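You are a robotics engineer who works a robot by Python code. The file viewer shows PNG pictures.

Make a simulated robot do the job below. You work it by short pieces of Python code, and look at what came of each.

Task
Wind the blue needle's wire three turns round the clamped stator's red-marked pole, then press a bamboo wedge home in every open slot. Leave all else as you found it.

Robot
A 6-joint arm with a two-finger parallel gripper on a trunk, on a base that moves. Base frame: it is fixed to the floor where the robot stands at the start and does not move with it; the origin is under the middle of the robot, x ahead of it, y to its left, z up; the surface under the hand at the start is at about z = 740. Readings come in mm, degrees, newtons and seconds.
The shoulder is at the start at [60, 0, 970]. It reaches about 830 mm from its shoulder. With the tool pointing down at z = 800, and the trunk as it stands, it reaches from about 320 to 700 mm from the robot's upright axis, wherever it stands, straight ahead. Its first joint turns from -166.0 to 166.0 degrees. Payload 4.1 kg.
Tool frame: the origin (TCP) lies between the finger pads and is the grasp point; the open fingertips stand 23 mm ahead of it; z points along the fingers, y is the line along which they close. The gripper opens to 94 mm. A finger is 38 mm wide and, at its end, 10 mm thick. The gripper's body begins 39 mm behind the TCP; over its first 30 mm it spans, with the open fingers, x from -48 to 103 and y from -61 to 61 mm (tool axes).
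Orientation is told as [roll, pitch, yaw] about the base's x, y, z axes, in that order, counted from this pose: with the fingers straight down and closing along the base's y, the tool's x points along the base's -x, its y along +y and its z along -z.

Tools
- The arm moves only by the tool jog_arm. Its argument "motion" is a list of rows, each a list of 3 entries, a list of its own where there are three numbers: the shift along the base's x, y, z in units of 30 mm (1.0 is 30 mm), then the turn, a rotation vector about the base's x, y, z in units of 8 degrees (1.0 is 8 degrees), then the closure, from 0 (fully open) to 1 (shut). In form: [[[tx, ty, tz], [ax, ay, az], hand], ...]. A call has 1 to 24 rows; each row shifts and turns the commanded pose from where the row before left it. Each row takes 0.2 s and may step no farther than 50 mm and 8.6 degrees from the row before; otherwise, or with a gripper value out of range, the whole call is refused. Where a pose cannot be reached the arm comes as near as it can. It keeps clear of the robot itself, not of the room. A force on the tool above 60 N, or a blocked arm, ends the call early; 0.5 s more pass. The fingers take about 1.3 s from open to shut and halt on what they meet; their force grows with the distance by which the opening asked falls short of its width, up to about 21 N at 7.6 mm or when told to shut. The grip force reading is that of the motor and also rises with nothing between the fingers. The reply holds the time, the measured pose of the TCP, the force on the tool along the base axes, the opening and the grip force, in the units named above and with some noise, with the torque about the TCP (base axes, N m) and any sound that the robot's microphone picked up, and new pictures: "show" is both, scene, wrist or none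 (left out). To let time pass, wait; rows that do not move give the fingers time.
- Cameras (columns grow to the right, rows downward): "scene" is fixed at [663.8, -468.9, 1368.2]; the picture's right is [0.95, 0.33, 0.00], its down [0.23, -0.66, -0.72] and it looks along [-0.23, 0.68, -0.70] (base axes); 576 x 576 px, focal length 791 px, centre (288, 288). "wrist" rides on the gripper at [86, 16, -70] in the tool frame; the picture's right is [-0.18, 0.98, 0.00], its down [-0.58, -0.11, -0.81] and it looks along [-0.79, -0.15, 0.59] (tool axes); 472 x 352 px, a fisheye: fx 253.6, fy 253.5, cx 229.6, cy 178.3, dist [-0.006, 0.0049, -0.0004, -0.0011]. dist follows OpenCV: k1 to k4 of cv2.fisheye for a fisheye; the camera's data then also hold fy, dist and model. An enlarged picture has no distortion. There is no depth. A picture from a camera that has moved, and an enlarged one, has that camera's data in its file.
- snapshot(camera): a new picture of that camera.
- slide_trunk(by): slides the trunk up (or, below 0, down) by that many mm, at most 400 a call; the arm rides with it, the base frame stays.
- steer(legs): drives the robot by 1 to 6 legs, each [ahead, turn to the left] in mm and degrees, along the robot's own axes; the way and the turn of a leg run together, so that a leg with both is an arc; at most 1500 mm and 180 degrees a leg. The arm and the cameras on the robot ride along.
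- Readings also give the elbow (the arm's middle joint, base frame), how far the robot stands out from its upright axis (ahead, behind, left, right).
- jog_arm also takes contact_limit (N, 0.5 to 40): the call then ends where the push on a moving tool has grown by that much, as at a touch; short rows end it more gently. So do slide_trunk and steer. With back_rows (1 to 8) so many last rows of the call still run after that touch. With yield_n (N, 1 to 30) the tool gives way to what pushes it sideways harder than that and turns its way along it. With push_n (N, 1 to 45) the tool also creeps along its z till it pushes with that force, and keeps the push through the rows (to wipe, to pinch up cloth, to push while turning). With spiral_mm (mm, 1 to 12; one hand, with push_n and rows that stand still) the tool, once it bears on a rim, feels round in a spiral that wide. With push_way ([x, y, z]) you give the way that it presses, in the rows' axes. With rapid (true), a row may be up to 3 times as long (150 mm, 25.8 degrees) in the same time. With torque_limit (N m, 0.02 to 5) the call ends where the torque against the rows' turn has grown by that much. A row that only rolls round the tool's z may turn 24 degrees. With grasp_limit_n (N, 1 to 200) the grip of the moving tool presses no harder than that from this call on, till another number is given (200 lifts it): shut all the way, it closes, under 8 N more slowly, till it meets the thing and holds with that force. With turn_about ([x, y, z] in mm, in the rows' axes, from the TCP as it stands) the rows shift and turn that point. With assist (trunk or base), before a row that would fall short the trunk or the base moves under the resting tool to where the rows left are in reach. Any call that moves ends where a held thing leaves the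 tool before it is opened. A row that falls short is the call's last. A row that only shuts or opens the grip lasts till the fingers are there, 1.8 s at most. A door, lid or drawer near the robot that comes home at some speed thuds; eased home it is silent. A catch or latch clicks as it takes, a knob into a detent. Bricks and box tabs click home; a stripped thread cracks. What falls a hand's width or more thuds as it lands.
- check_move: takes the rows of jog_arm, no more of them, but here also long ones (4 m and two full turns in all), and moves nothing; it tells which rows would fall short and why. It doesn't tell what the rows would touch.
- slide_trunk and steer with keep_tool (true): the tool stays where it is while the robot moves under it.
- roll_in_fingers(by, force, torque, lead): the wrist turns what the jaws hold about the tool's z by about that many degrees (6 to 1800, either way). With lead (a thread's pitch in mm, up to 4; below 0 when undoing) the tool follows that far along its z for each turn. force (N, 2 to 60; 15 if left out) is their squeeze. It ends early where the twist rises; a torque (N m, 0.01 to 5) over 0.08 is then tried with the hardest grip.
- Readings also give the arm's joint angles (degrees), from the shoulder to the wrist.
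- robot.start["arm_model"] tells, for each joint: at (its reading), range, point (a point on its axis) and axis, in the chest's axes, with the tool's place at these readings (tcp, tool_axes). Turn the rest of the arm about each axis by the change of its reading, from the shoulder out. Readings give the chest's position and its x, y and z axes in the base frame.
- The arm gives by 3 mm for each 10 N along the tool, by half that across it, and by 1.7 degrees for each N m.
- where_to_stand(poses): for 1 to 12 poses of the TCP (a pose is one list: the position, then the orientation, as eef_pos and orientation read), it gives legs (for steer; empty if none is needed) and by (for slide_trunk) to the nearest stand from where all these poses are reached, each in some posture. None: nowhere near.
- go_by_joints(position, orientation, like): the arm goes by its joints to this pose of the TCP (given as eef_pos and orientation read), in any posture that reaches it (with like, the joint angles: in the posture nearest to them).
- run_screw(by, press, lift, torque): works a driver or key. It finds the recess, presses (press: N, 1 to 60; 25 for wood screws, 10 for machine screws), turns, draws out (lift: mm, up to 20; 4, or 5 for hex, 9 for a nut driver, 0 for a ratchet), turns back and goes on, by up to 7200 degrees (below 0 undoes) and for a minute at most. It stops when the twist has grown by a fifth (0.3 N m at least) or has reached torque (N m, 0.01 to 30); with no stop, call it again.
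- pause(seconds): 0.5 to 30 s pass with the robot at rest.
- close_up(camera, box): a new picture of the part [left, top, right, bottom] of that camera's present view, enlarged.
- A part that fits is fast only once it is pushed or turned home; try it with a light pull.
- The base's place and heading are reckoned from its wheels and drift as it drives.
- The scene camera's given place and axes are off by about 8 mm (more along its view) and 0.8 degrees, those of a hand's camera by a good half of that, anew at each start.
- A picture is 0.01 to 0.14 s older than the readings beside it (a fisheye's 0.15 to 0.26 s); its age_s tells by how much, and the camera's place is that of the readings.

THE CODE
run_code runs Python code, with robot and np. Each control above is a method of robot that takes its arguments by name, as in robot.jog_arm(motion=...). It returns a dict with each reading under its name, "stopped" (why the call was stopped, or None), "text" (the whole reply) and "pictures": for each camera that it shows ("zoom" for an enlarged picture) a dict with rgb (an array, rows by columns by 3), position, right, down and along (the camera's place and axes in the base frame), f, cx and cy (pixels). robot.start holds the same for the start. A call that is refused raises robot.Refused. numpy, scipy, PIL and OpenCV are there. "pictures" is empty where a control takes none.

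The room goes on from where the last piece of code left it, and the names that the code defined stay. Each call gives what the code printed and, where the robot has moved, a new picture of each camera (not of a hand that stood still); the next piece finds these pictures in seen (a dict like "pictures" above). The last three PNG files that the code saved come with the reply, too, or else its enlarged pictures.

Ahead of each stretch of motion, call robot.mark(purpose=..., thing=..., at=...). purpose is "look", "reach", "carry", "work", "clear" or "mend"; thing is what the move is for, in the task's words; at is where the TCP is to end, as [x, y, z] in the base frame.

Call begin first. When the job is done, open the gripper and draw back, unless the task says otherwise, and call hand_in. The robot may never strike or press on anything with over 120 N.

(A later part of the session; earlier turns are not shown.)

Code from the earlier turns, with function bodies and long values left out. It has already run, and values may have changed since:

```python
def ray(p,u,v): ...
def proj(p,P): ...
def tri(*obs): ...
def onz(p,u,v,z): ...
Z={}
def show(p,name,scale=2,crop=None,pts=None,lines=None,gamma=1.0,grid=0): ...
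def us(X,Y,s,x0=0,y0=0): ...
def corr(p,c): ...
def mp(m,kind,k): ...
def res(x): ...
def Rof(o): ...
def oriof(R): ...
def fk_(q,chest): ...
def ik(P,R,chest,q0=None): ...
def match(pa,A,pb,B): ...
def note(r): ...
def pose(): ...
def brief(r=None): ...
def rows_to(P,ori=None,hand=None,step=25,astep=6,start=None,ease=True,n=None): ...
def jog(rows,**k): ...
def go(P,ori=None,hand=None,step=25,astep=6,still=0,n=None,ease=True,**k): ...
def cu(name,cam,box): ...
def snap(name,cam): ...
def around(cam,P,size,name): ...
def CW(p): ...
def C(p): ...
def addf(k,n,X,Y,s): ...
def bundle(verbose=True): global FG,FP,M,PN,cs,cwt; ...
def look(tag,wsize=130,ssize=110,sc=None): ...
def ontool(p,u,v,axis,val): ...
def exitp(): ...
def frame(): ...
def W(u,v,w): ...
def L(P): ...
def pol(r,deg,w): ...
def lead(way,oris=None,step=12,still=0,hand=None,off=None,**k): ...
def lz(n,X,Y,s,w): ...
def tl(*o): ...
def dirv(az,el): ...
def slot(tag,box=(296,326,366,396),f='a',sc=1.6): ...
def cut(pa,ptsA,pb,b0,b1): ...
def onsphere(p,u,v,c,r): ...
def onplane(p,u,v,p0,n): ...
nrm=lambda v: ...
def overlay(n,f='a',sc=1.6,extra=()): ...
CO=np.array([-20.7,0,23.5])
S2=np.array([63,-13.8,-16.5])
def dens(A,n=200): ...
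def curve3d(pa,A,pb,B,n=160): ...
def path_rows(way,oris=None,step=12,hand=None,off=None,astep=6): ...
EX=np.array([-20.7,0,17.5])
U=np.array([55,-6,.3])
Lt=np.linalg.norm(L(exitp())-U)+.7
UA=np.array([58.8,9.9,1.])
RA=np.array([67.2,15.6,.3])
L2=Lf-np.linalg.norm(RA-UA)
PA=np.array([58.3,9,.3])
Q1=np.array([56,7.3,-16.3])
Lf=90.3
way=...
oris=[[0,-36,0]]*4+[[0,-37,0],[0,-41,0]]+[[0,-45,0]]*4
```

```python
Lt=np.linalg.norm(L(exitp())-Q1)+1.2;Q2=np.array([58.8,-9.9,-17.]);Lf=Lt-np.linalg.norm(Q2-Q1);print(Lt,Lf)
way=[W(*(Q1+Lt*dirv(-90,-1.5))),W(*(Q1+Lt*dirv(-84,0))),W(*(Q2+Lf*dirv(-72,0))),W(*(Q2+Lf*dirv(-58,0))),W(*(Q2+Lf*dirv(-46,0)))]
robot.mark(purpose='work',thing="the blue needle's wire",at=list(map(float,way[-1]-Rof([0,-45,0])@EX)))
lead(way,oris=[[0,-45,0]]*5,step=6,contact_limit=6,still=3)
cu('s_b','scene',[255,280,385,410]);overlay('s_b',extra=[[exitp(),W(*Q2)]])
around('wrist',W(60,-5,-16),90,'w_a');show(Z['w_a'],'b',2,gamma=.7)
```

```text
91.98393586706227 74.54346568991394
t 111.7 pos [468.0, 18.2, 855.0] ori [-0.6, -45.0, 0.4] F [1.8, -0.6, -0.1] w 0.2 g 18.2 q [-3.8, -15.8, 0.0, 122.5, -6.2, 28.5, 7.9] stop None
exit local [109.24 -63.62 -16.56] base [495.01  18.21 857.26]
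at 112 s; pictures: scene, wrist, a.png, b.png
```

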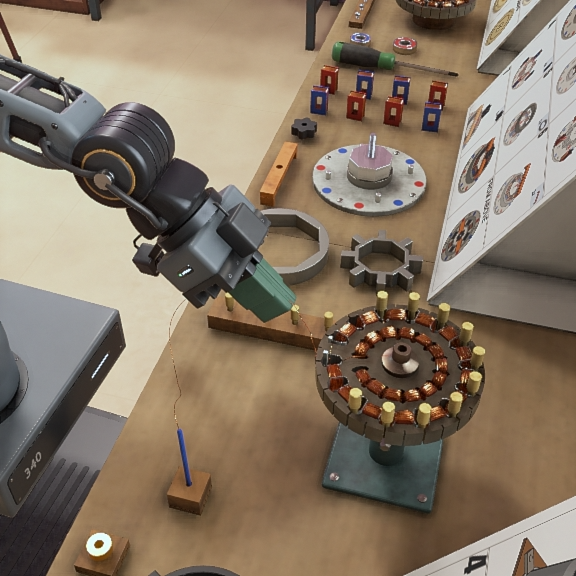

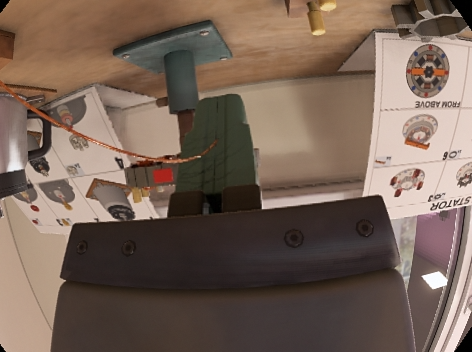

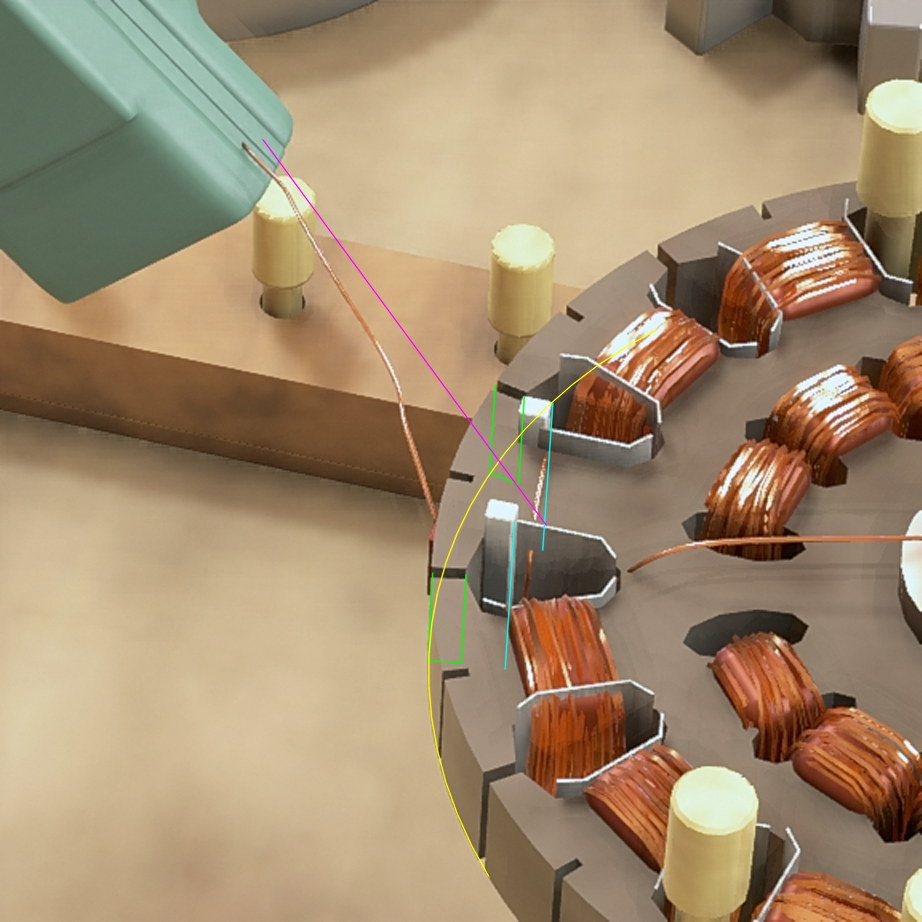

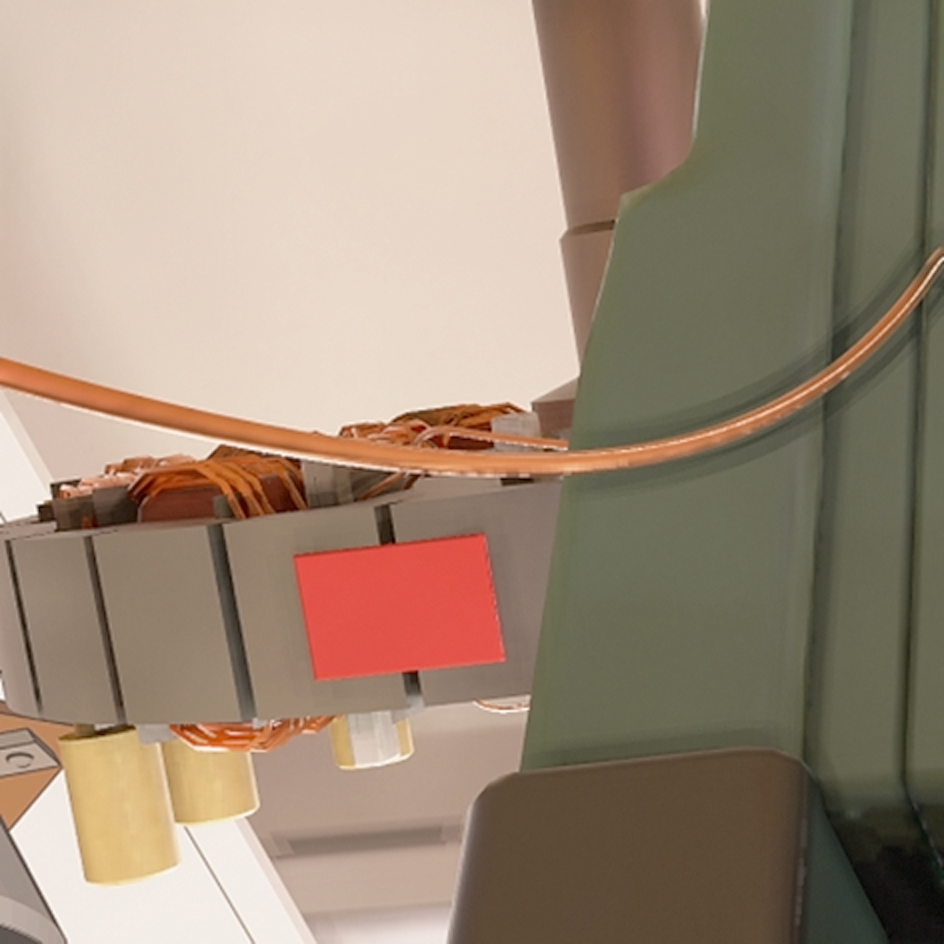

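```python
way=[W(*(Q1+l*dirv(a,e))) for a,e,l in[(-60,-12,88),(-75,-22,90),(-92,-22,91.5),(-96,-10,93),(-96,-2,95)]]
robot.mark(purpose='mend',thing="the blue needle's wire",at=list(map(float,way[-1]-Rof([0,-45,0])@EX)))
lead(way,oris=[[0,-45,0]]*5,step=6,contact_limit=8,still=4)
print(np.linalg.norm(L(exitp())-Q1))
around('wrist',W(58,-8,-18),70,'w_a');show(Z['w_a'],'b',2,gamma=.7)
slot('d7')
```

```text
t 117.2 pos [528.8, 42.4, 852.2] ori [0.5, -45.2, -0.4] F [-0.9, -4.7, 0.6] w 0.2 g 18.2 q [-7.3, -3.9, 0.0, 111.9, -11.2, 27.5, 15.4] stop None
exit local [ 47.   -83.76 -19.27] base [555.8   42.36 854.56]
91.55234956884254
at 120 s; pictures: scene, wrist, b.png, a.png
```

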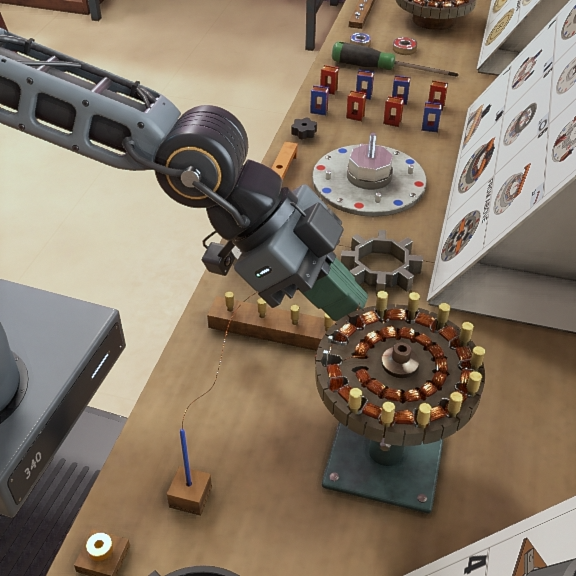

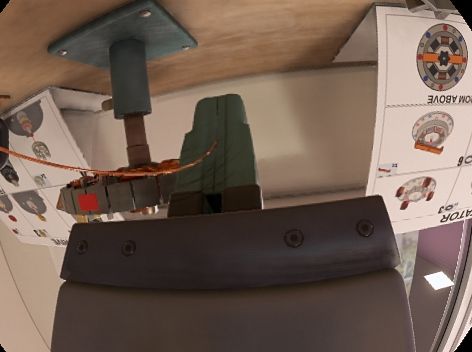

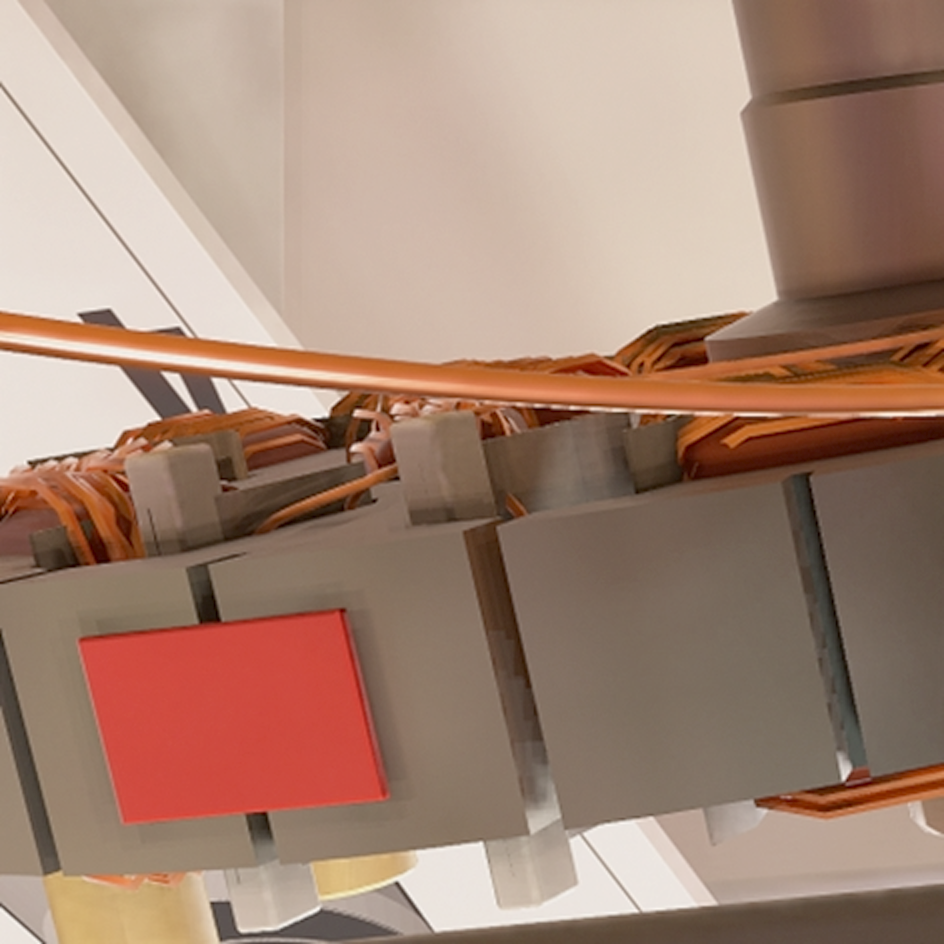

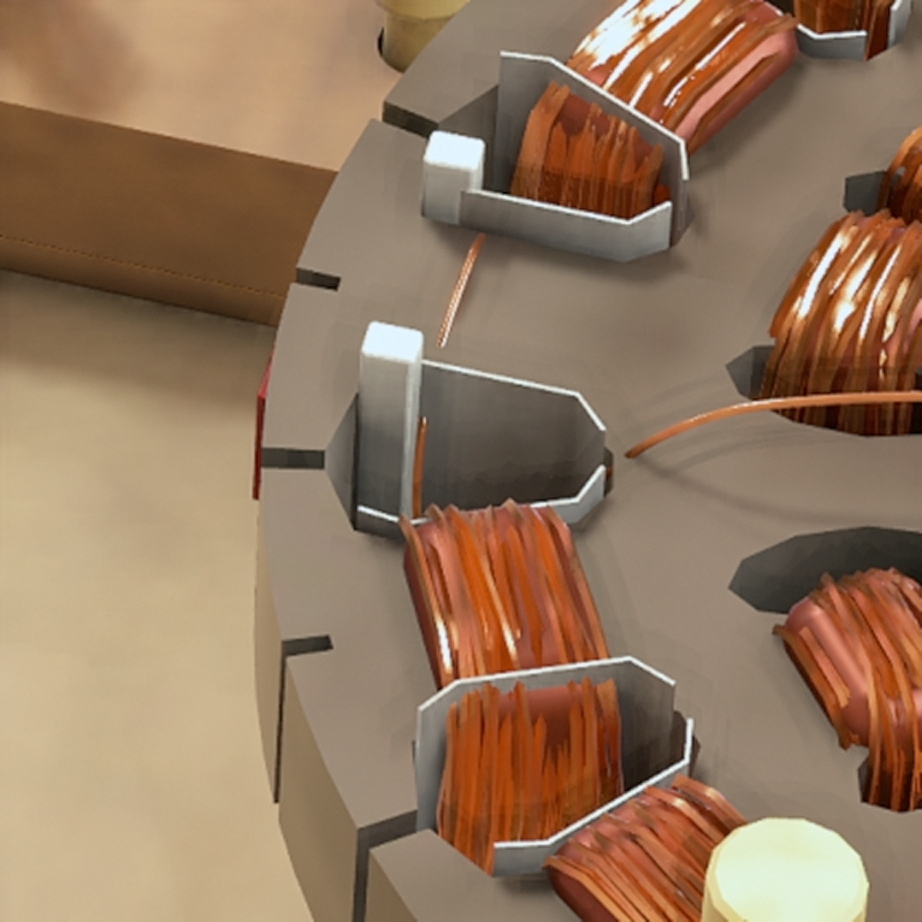

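```python
Lt=92.2
way=[W(*(Q1+Lt*dirv(-90,1.5))),W(*(Q1+Lt*dirv(-84,3))),W(*(Q1+Lt*dirv(-77,3)))]
robot.mark(purpose='mend',thing="the blue needle's wire",at=list(map(float,way[-1]-Rof([0,-45,0])@EX)))
lead(way,oris=[[0,-45,0]]*3,step=4,contact_limit=6,still=4)
print(np.linalg.norm(L(exitp())-Q1))
around('wrist',W(58,-14,-18),70,'w_a');show(Z['w_a'],'b',2,gamma=.7)
cu('s_b','scene',[275,280,385,390]);overlay('s_b',extra=[[exitp(),W(*Q2)]])
```

```text
t 123.7 pos [500.0, 42.9, 859.7] ori [-0.2, -44.9, 0.0] F [2.0, -2.9, 0.1] w 0.2 g 18.0 q [-7.6, -9.4, 0.0, 115.9, -11.4, 29.3, 15.4] stop None
exit local [ 75.7  -86.11 -11.91] base [527.02  42.84 861.92]
95.56714786538292
at 126 s; pictures: scene, wrist, b.png, a.png
```

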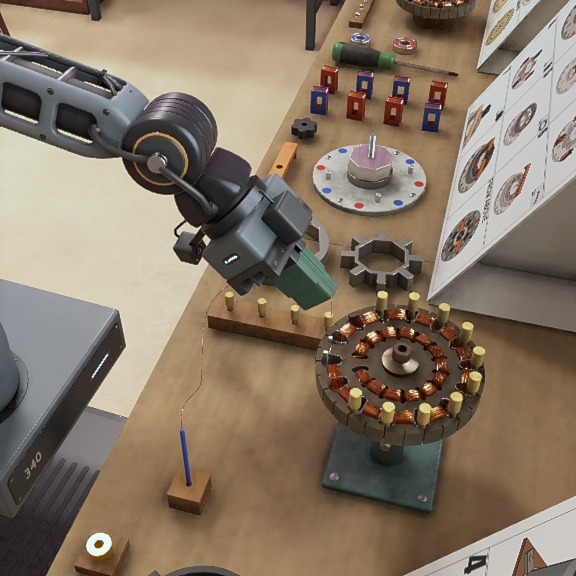

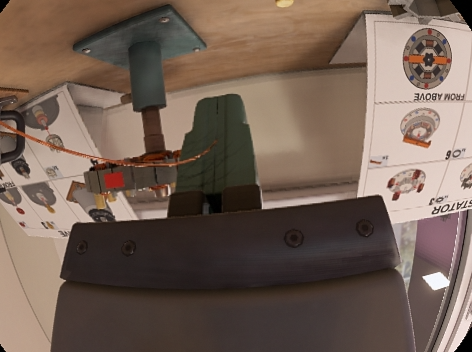

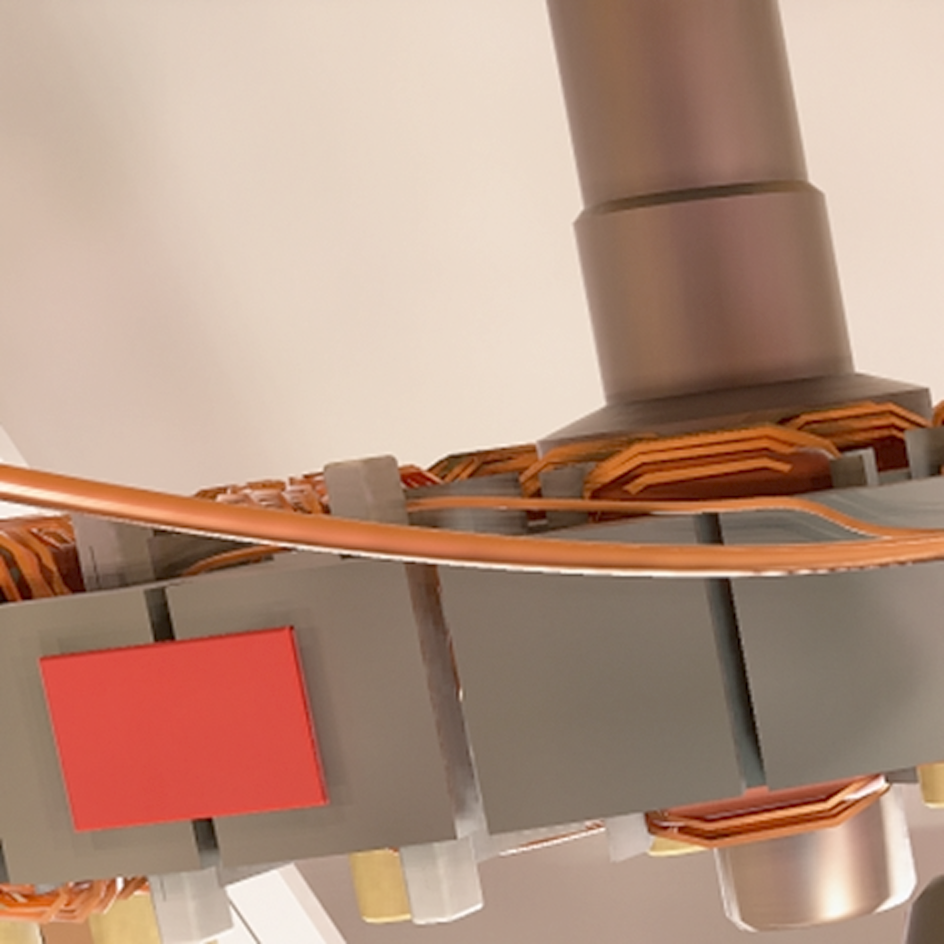

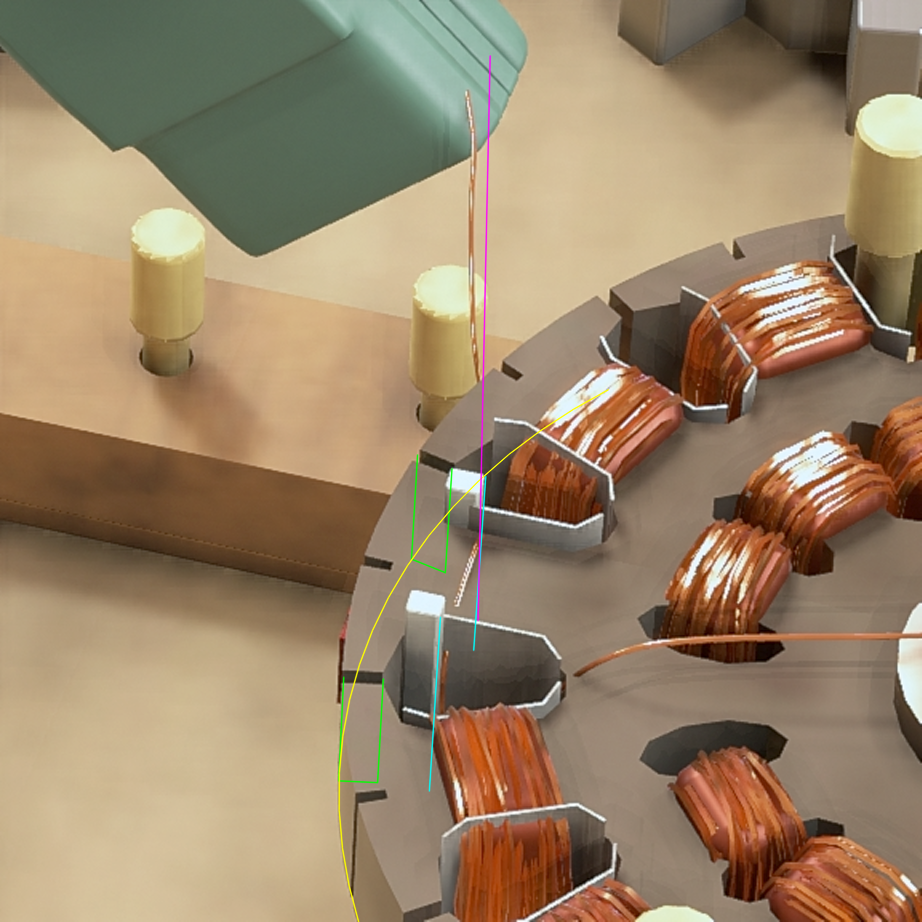

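```python
Q2=np.array([58.8,-9.9,-18.]);Lf=np.linalg.norm(L(exitp())-Q2)-.5;print(Lf)
way=[W(*(Q2+(Lf+dl)*dirv(a,e))) for a,e,dl in[(-68,6,0),(-57,8,-.5),(-46,10,-1)]]
robot.mark(purpose='work',thing="the blue needle's wire",at=list(map(float,way[-1]-Rof([0,-45,0])@EX)))
lead(way,oris=[[0,-45,0]]*3,step=5,contact_limit=6,still=4)
print(np.linalg.norm(L(exitp())-Q2))
around('wrist',W(58,-10,-18),70,'w_a');show(Z['w_a'],'b',2,gamma=.7)
cu('s_b','scene',[260,275,375,390]);overlay('s_b',extra=[[exitp(),W(*Q2)]])
```

```text
77.80006225101268
t 130.1 pos [466.8, 17.2, 867.7] ori [0.0, -45.0, 0.3] F [3.7, -1.5, -1.2] w 0.2 g 17.8 q [-3.5, -16.4, 0.0, 120.9, -4.4, 30.5, 6.0] stop None
exit local [110.49 -62.84  -3.86] base [493.81  17.34 869.96]
75.32722071529881
at 132 s; pictures: scene, wrist, b.png, a.png
```

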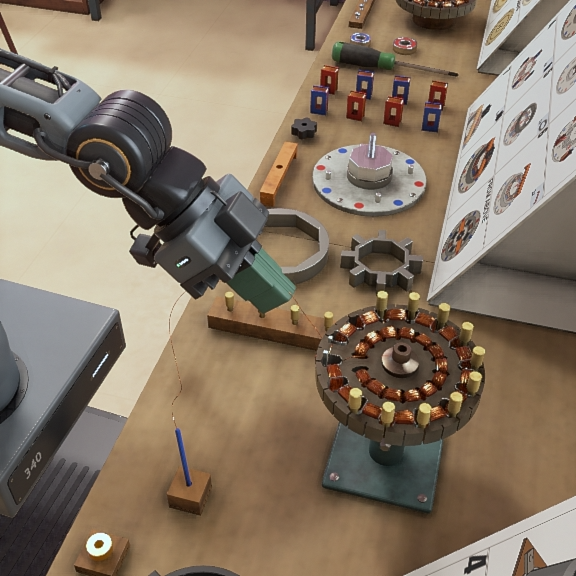

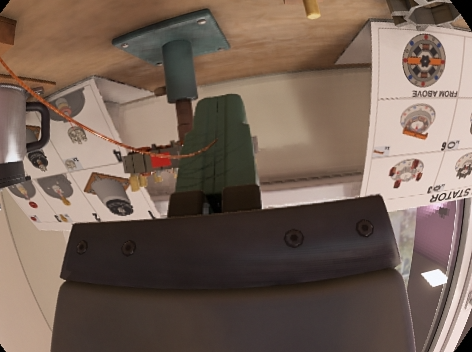

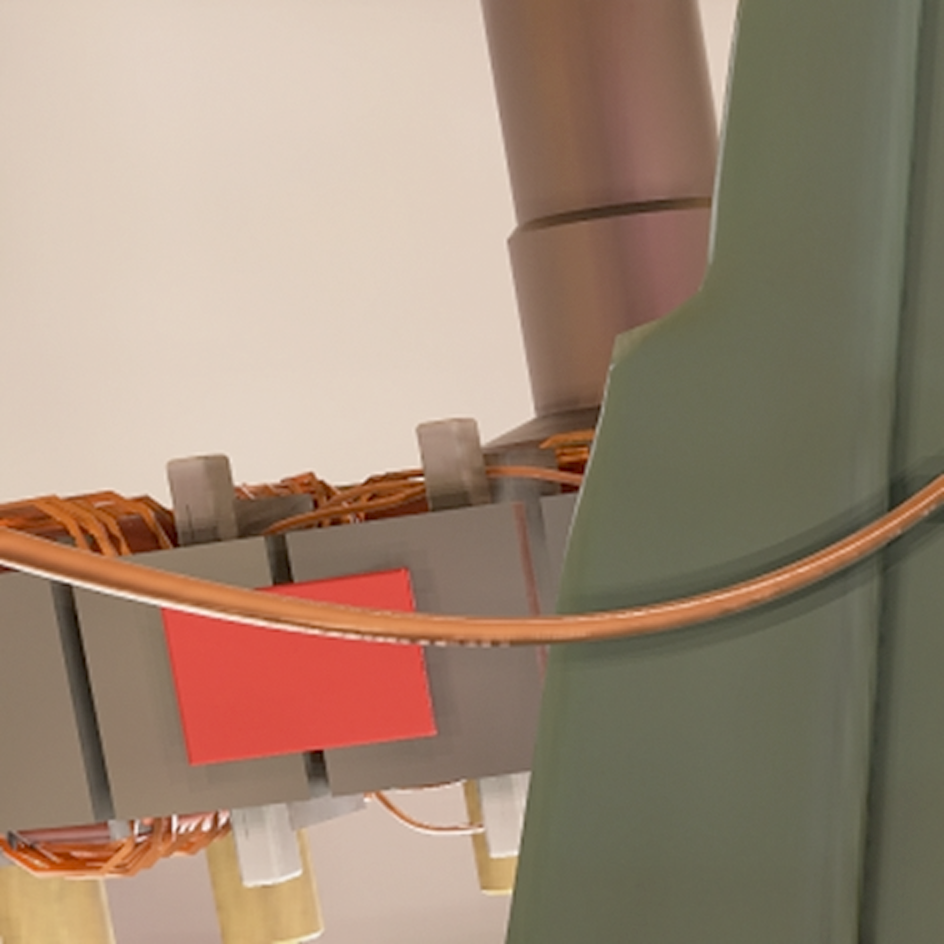

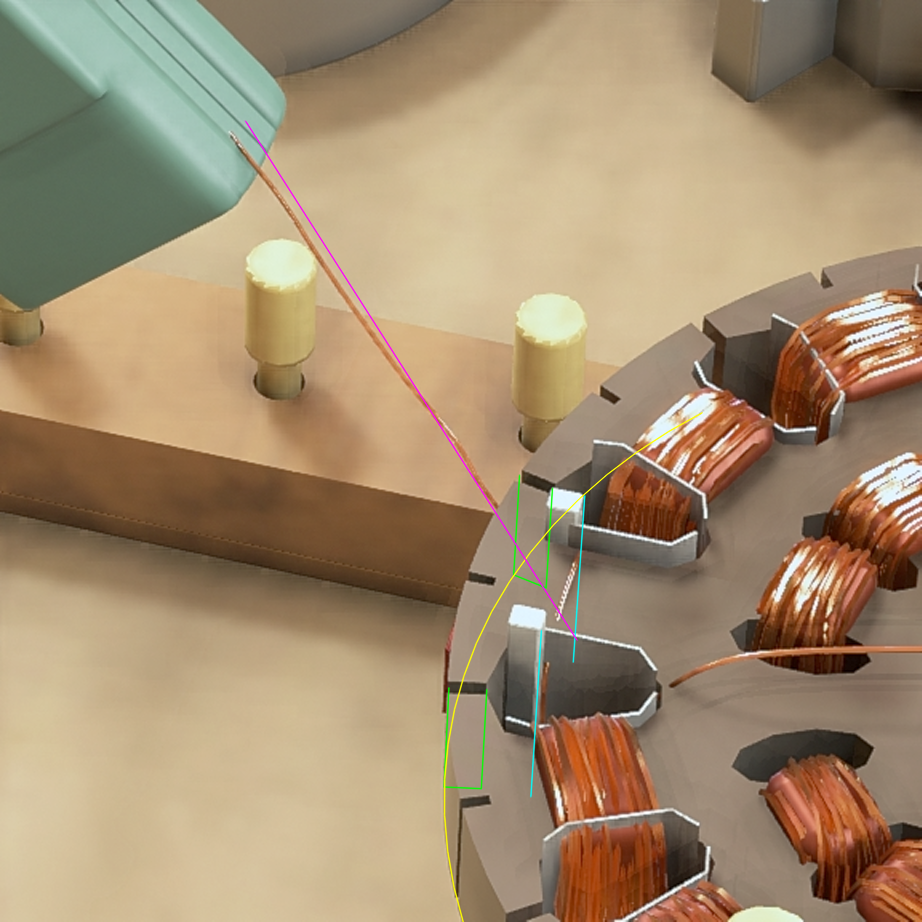

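```python
R2=np.array([67.2,-15.6,-16.3]);L2=np.linalg.norm(L(exitp())-R2)+.3;print(L2)
way=[W(*(R2+(L2+dl)*dirv(a,e))) for a,e,dl in[(-38,19,0),(-28,27,-.3),(-18,35,-.3),(-13,44,0),(-13,55,1)]]
robot.mark(purpose='work',thing="the blue needle's wire",at=list(map(float,way[-1]-Rof([0,-42,0])@EX)))
lead(way,oris=[[0,-45,0]]*4+[[0,-42,0]],step=5,contact_limit=6,still=3)
cu('s_b','scene',[260,275,365,380]);overlay('s_b',extra=[[exitp(),W(*R2)]]);show(Z['s_b'],'b',1.6,gamma=.8)
```

```text
65.56987390676953
t 135.3 pos [475.8, -19.8, 909.2] ori [-0.1, -41.6, 0.0] F [3.0, -0.2, -4.2] w 0.2 g 18.3 q [3.8, -14.0, 0.0, 110.5, 3.7, 42.0, -5.6] stop None
exit local [103.85 -25.15  36.03] base [502.9  -19.83 909.86]
at 135 s; pictures: scene, wrist, a.png, b.png
```

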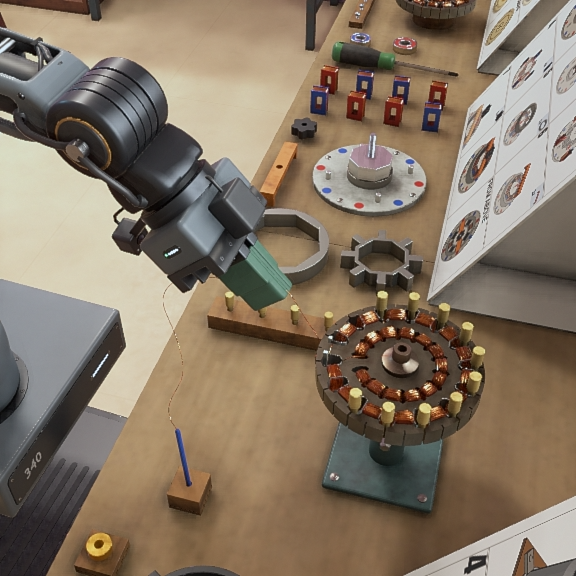

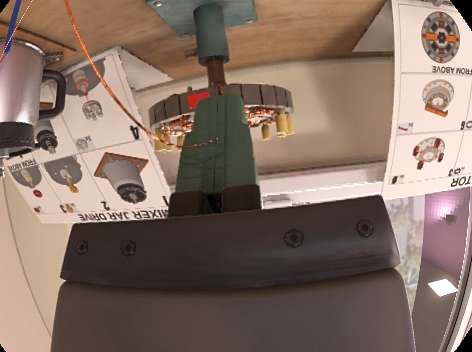

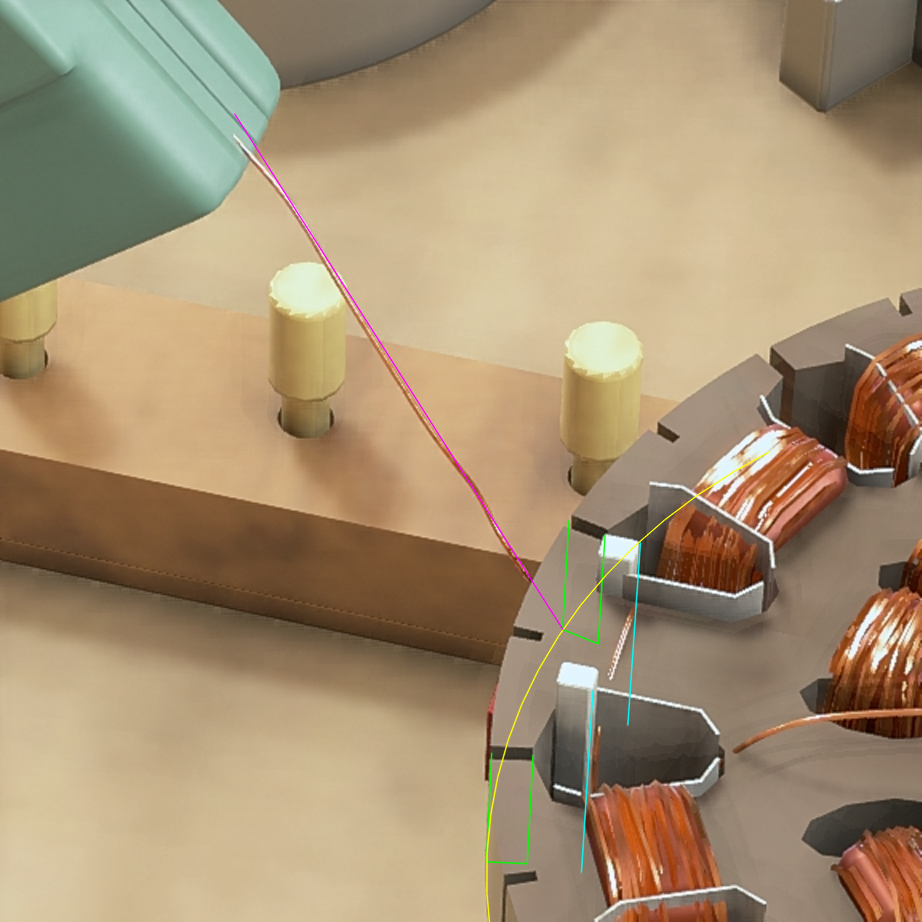

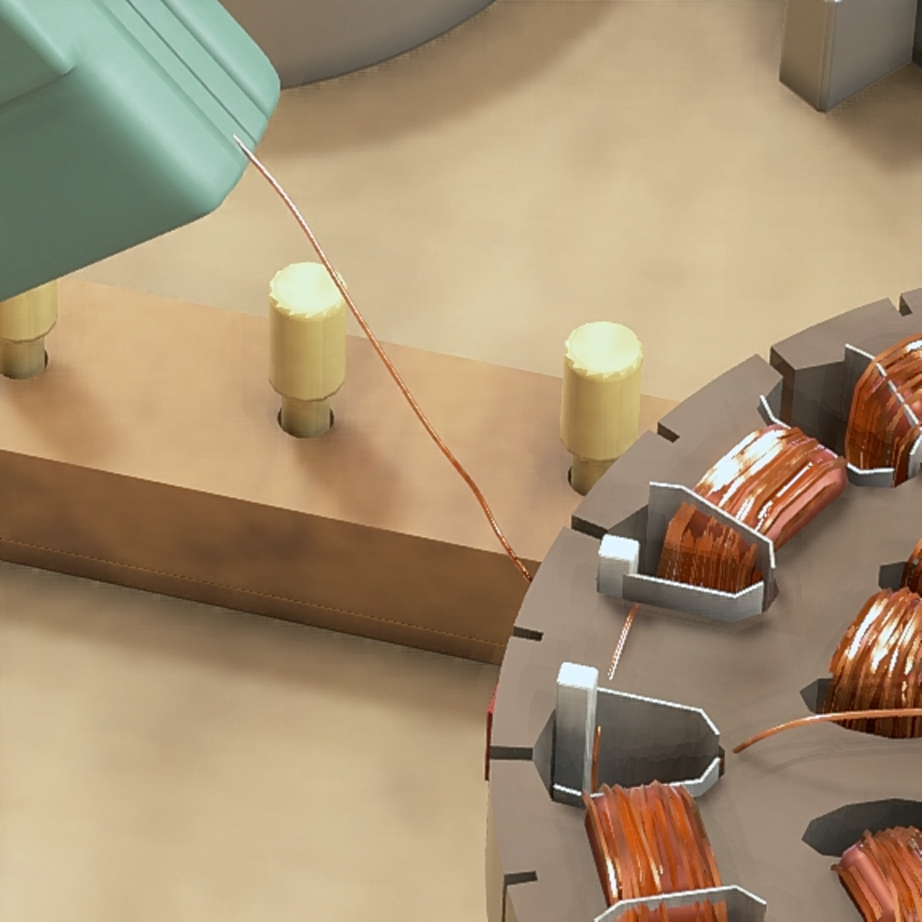

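```python
EX=CO.copy();Lc=np.linalg.norm(L(exitp())-R2);print(Lc)
way=[W(*(R2+(Lc-.3)*dirv(-4,58))),W(*(R2+(Lc-.3)*dirv(6,64)))]
robot.mark(purpose='work',thing="the blue needle's wire",at=list(map(float,way[-1]-Rof([0,-28,0])@EX)))
lead(way,oris=[[0,-35,0],[0,-28,0]],step=3,contact_limit=5,still=3)
cu('s_b','scene',[270,280,370,380]);overlay('s_b',extra=[[exitp(),W(*R2)]])
around('wrist',W(66,-12,-8),60,'w_a');show(Z['w_a'],'b',2,gamma=.7)
```

```text
58.6774153977616
t 137.5 pos [485.4, -31.3, 920.7] ori [0.3, -28.4, 0.1] F [2.3, 0.9, -4.6] w 0.2 g 17.3 q [5.4, -5.8, 0.0, 96.9, 3.3, 60.6, -6.4] stop None
exit local [ 92.72 -13.1   36.05] base [514.79 -31.13 909.87]
at 138 s; pictures: scene, wrist, a.png, b.png
```

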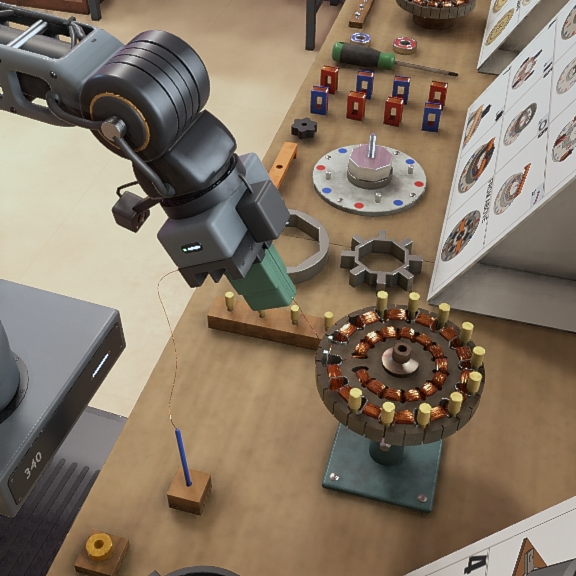

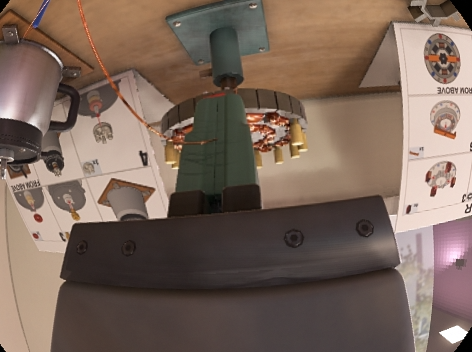

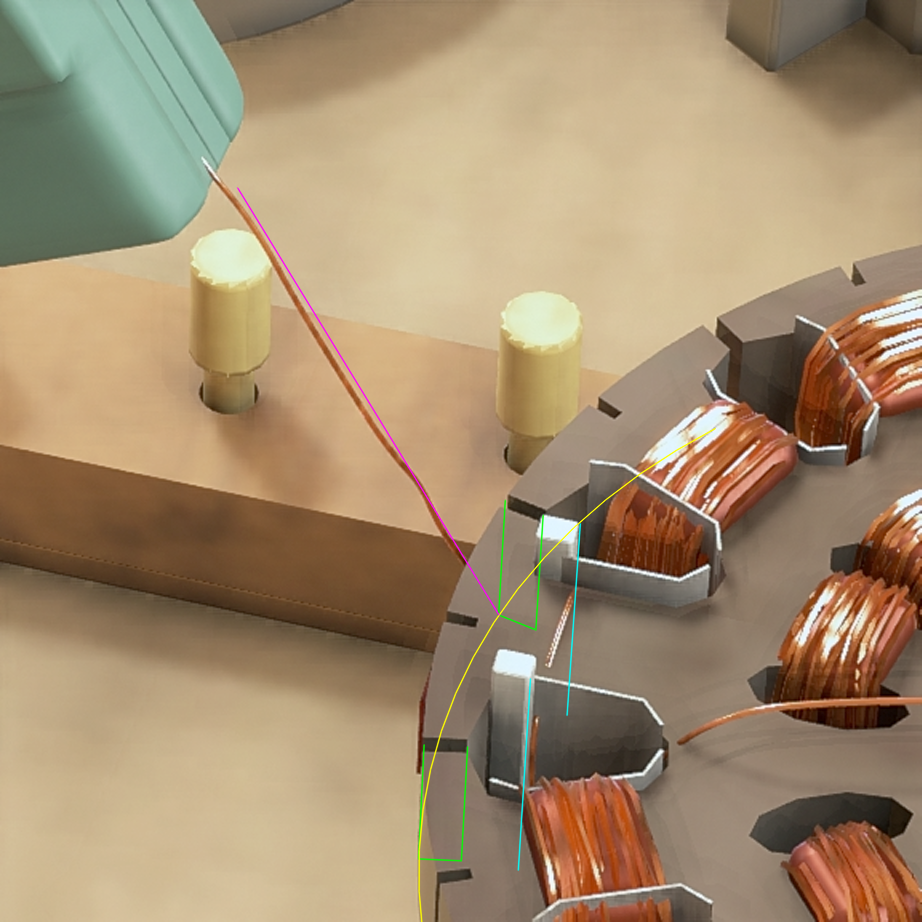

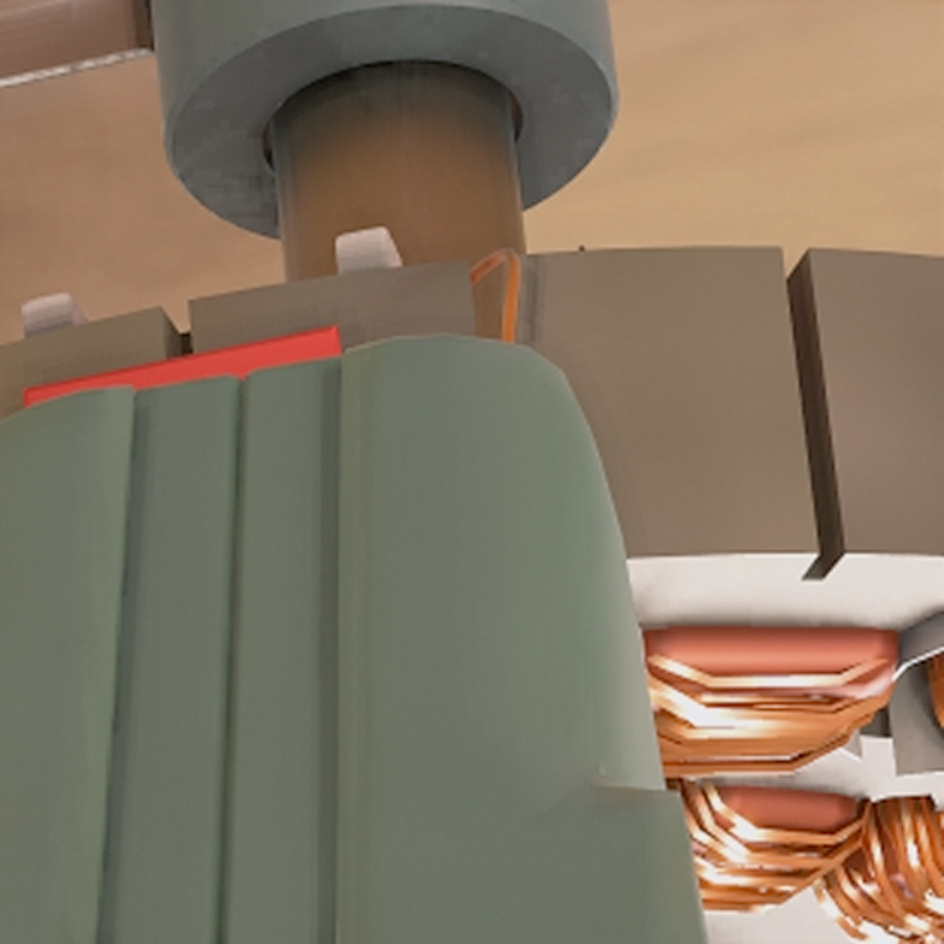

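```python
Lc=np.linalg.norm(L(exitp())-R2);print(Lc)
way=[W(*(R2+(Lc-.2)*nrm(d))) for d in[(27,13,50),(28,24,45)]]
robot.mark(purpose='work',thing="the blue needle's wire",at=list(map(float,way[-1]-Rof([0,-28,0])@EX)))
lead(way,oris=[[0,-28,0],[0,-28,0]],step=3,contact_limit=5,still=3)
cu('s_b','scene',[270,290,370,390]);overlay('s_b',extra=[[exitp(),W(*R2)]])
around('wrist',W(66,-12,-8),60,'w_a');show(Z['w_a'],'b',2,gamma=.7)
```

```text
58.294580240541485
t 140.1 pos [481.5, -52.6, 915.8] ori [-0.4, -28.1, 0.2] F [-0.1, 0.5, -0.4] w 0.2 g 18.2 q [8.6, -5.7, 0.0, 97.5, 4.3, 60.4, -9.8] stop None
exit local [98.08  8.13 31.  ] base [510.83 -52.66 904.82]
at 140 s; pictures: scene, wrist, a.png, b.png
```

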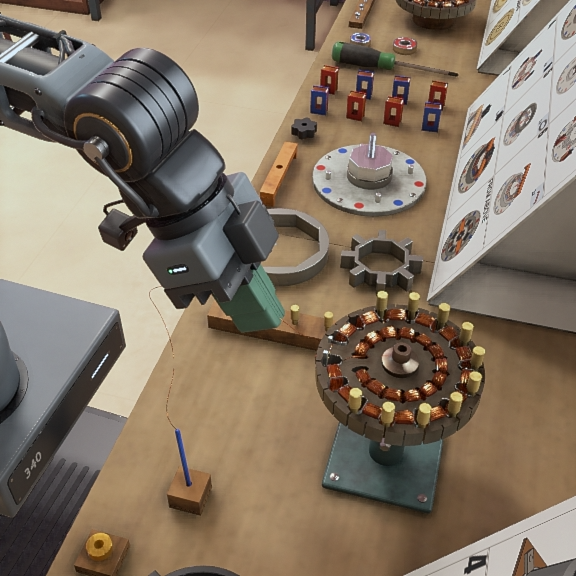

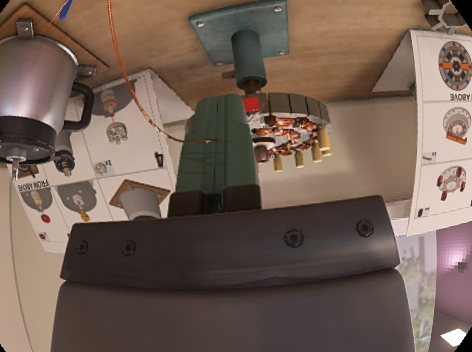

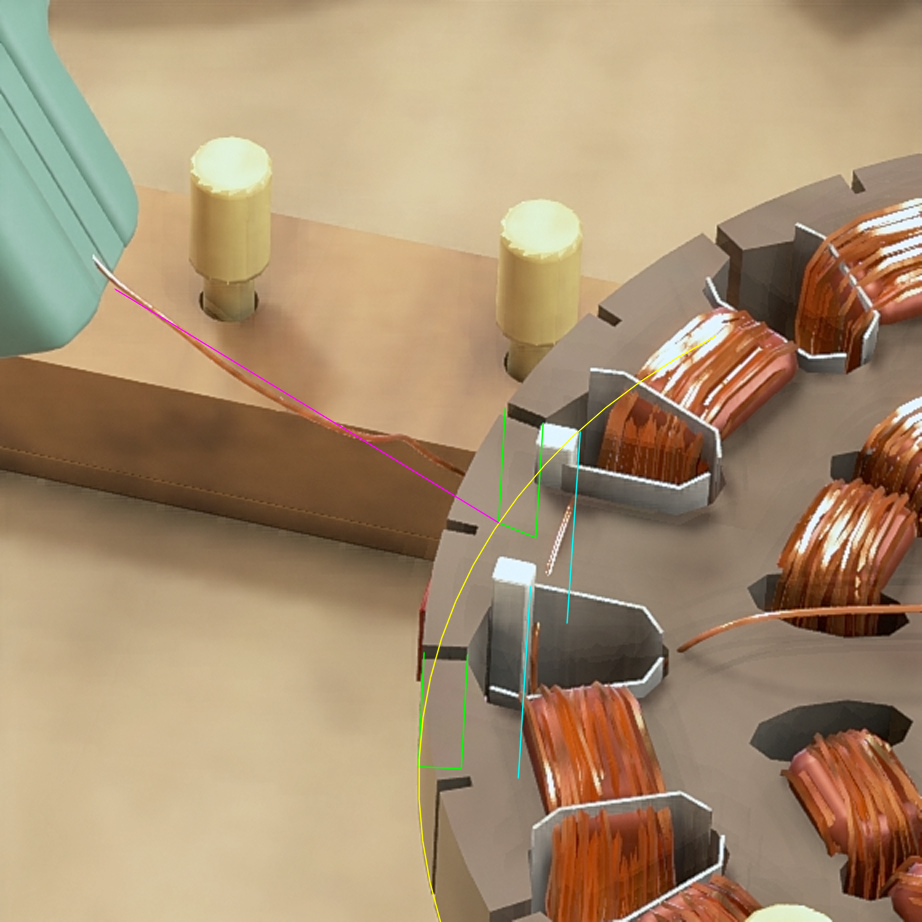

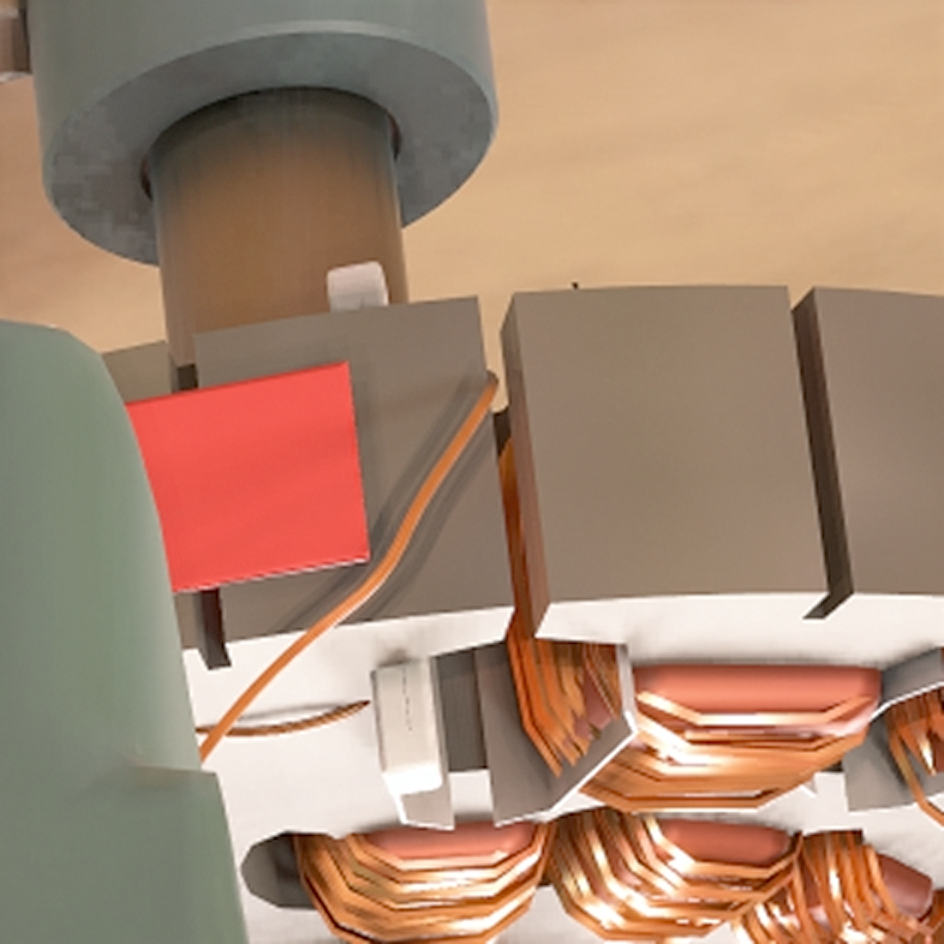

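```python
way=[W(*(S2+l*dirv(a,e))) for a,e,l in[(5,60,62.5),(-12,72,63.5),(-13,86,65.5)]]+[W(56,-11,52),W(53,-7,56)]
robot.mark(purpose='work',thing="the blue needle's wire",at=list(map(float,way[-1]-Rof([0,-28,0])@EX)))
lead(way,oris=[[0,-28,0]]*5,step=4,contact_limit=5,still=3)
cu('s_b','scene',[285,275,385,375]);show(Z['s_b'],'a',1.6,gamma=.8)
around('wrist',W(60,-5,-3),70,'w_a');show(Z['w_a'],'b',2,gamma=.7)
```

```text
t 144.7 pos [528.0, -34.0, 939.3] ori [0.1, -27.6, -0.2] F [-0.8, 0.5, -2.3] w 0.2 g 17.5 q [5.2, 2.9, 0.0, 84.1, 2.8, 65.4, -5.7] stop None
exit local [50.56 -7.41 54.24] base [557.23 -34.06 928.06]
at 145 s; pictures: scene, wrist, a.png, b.png
```

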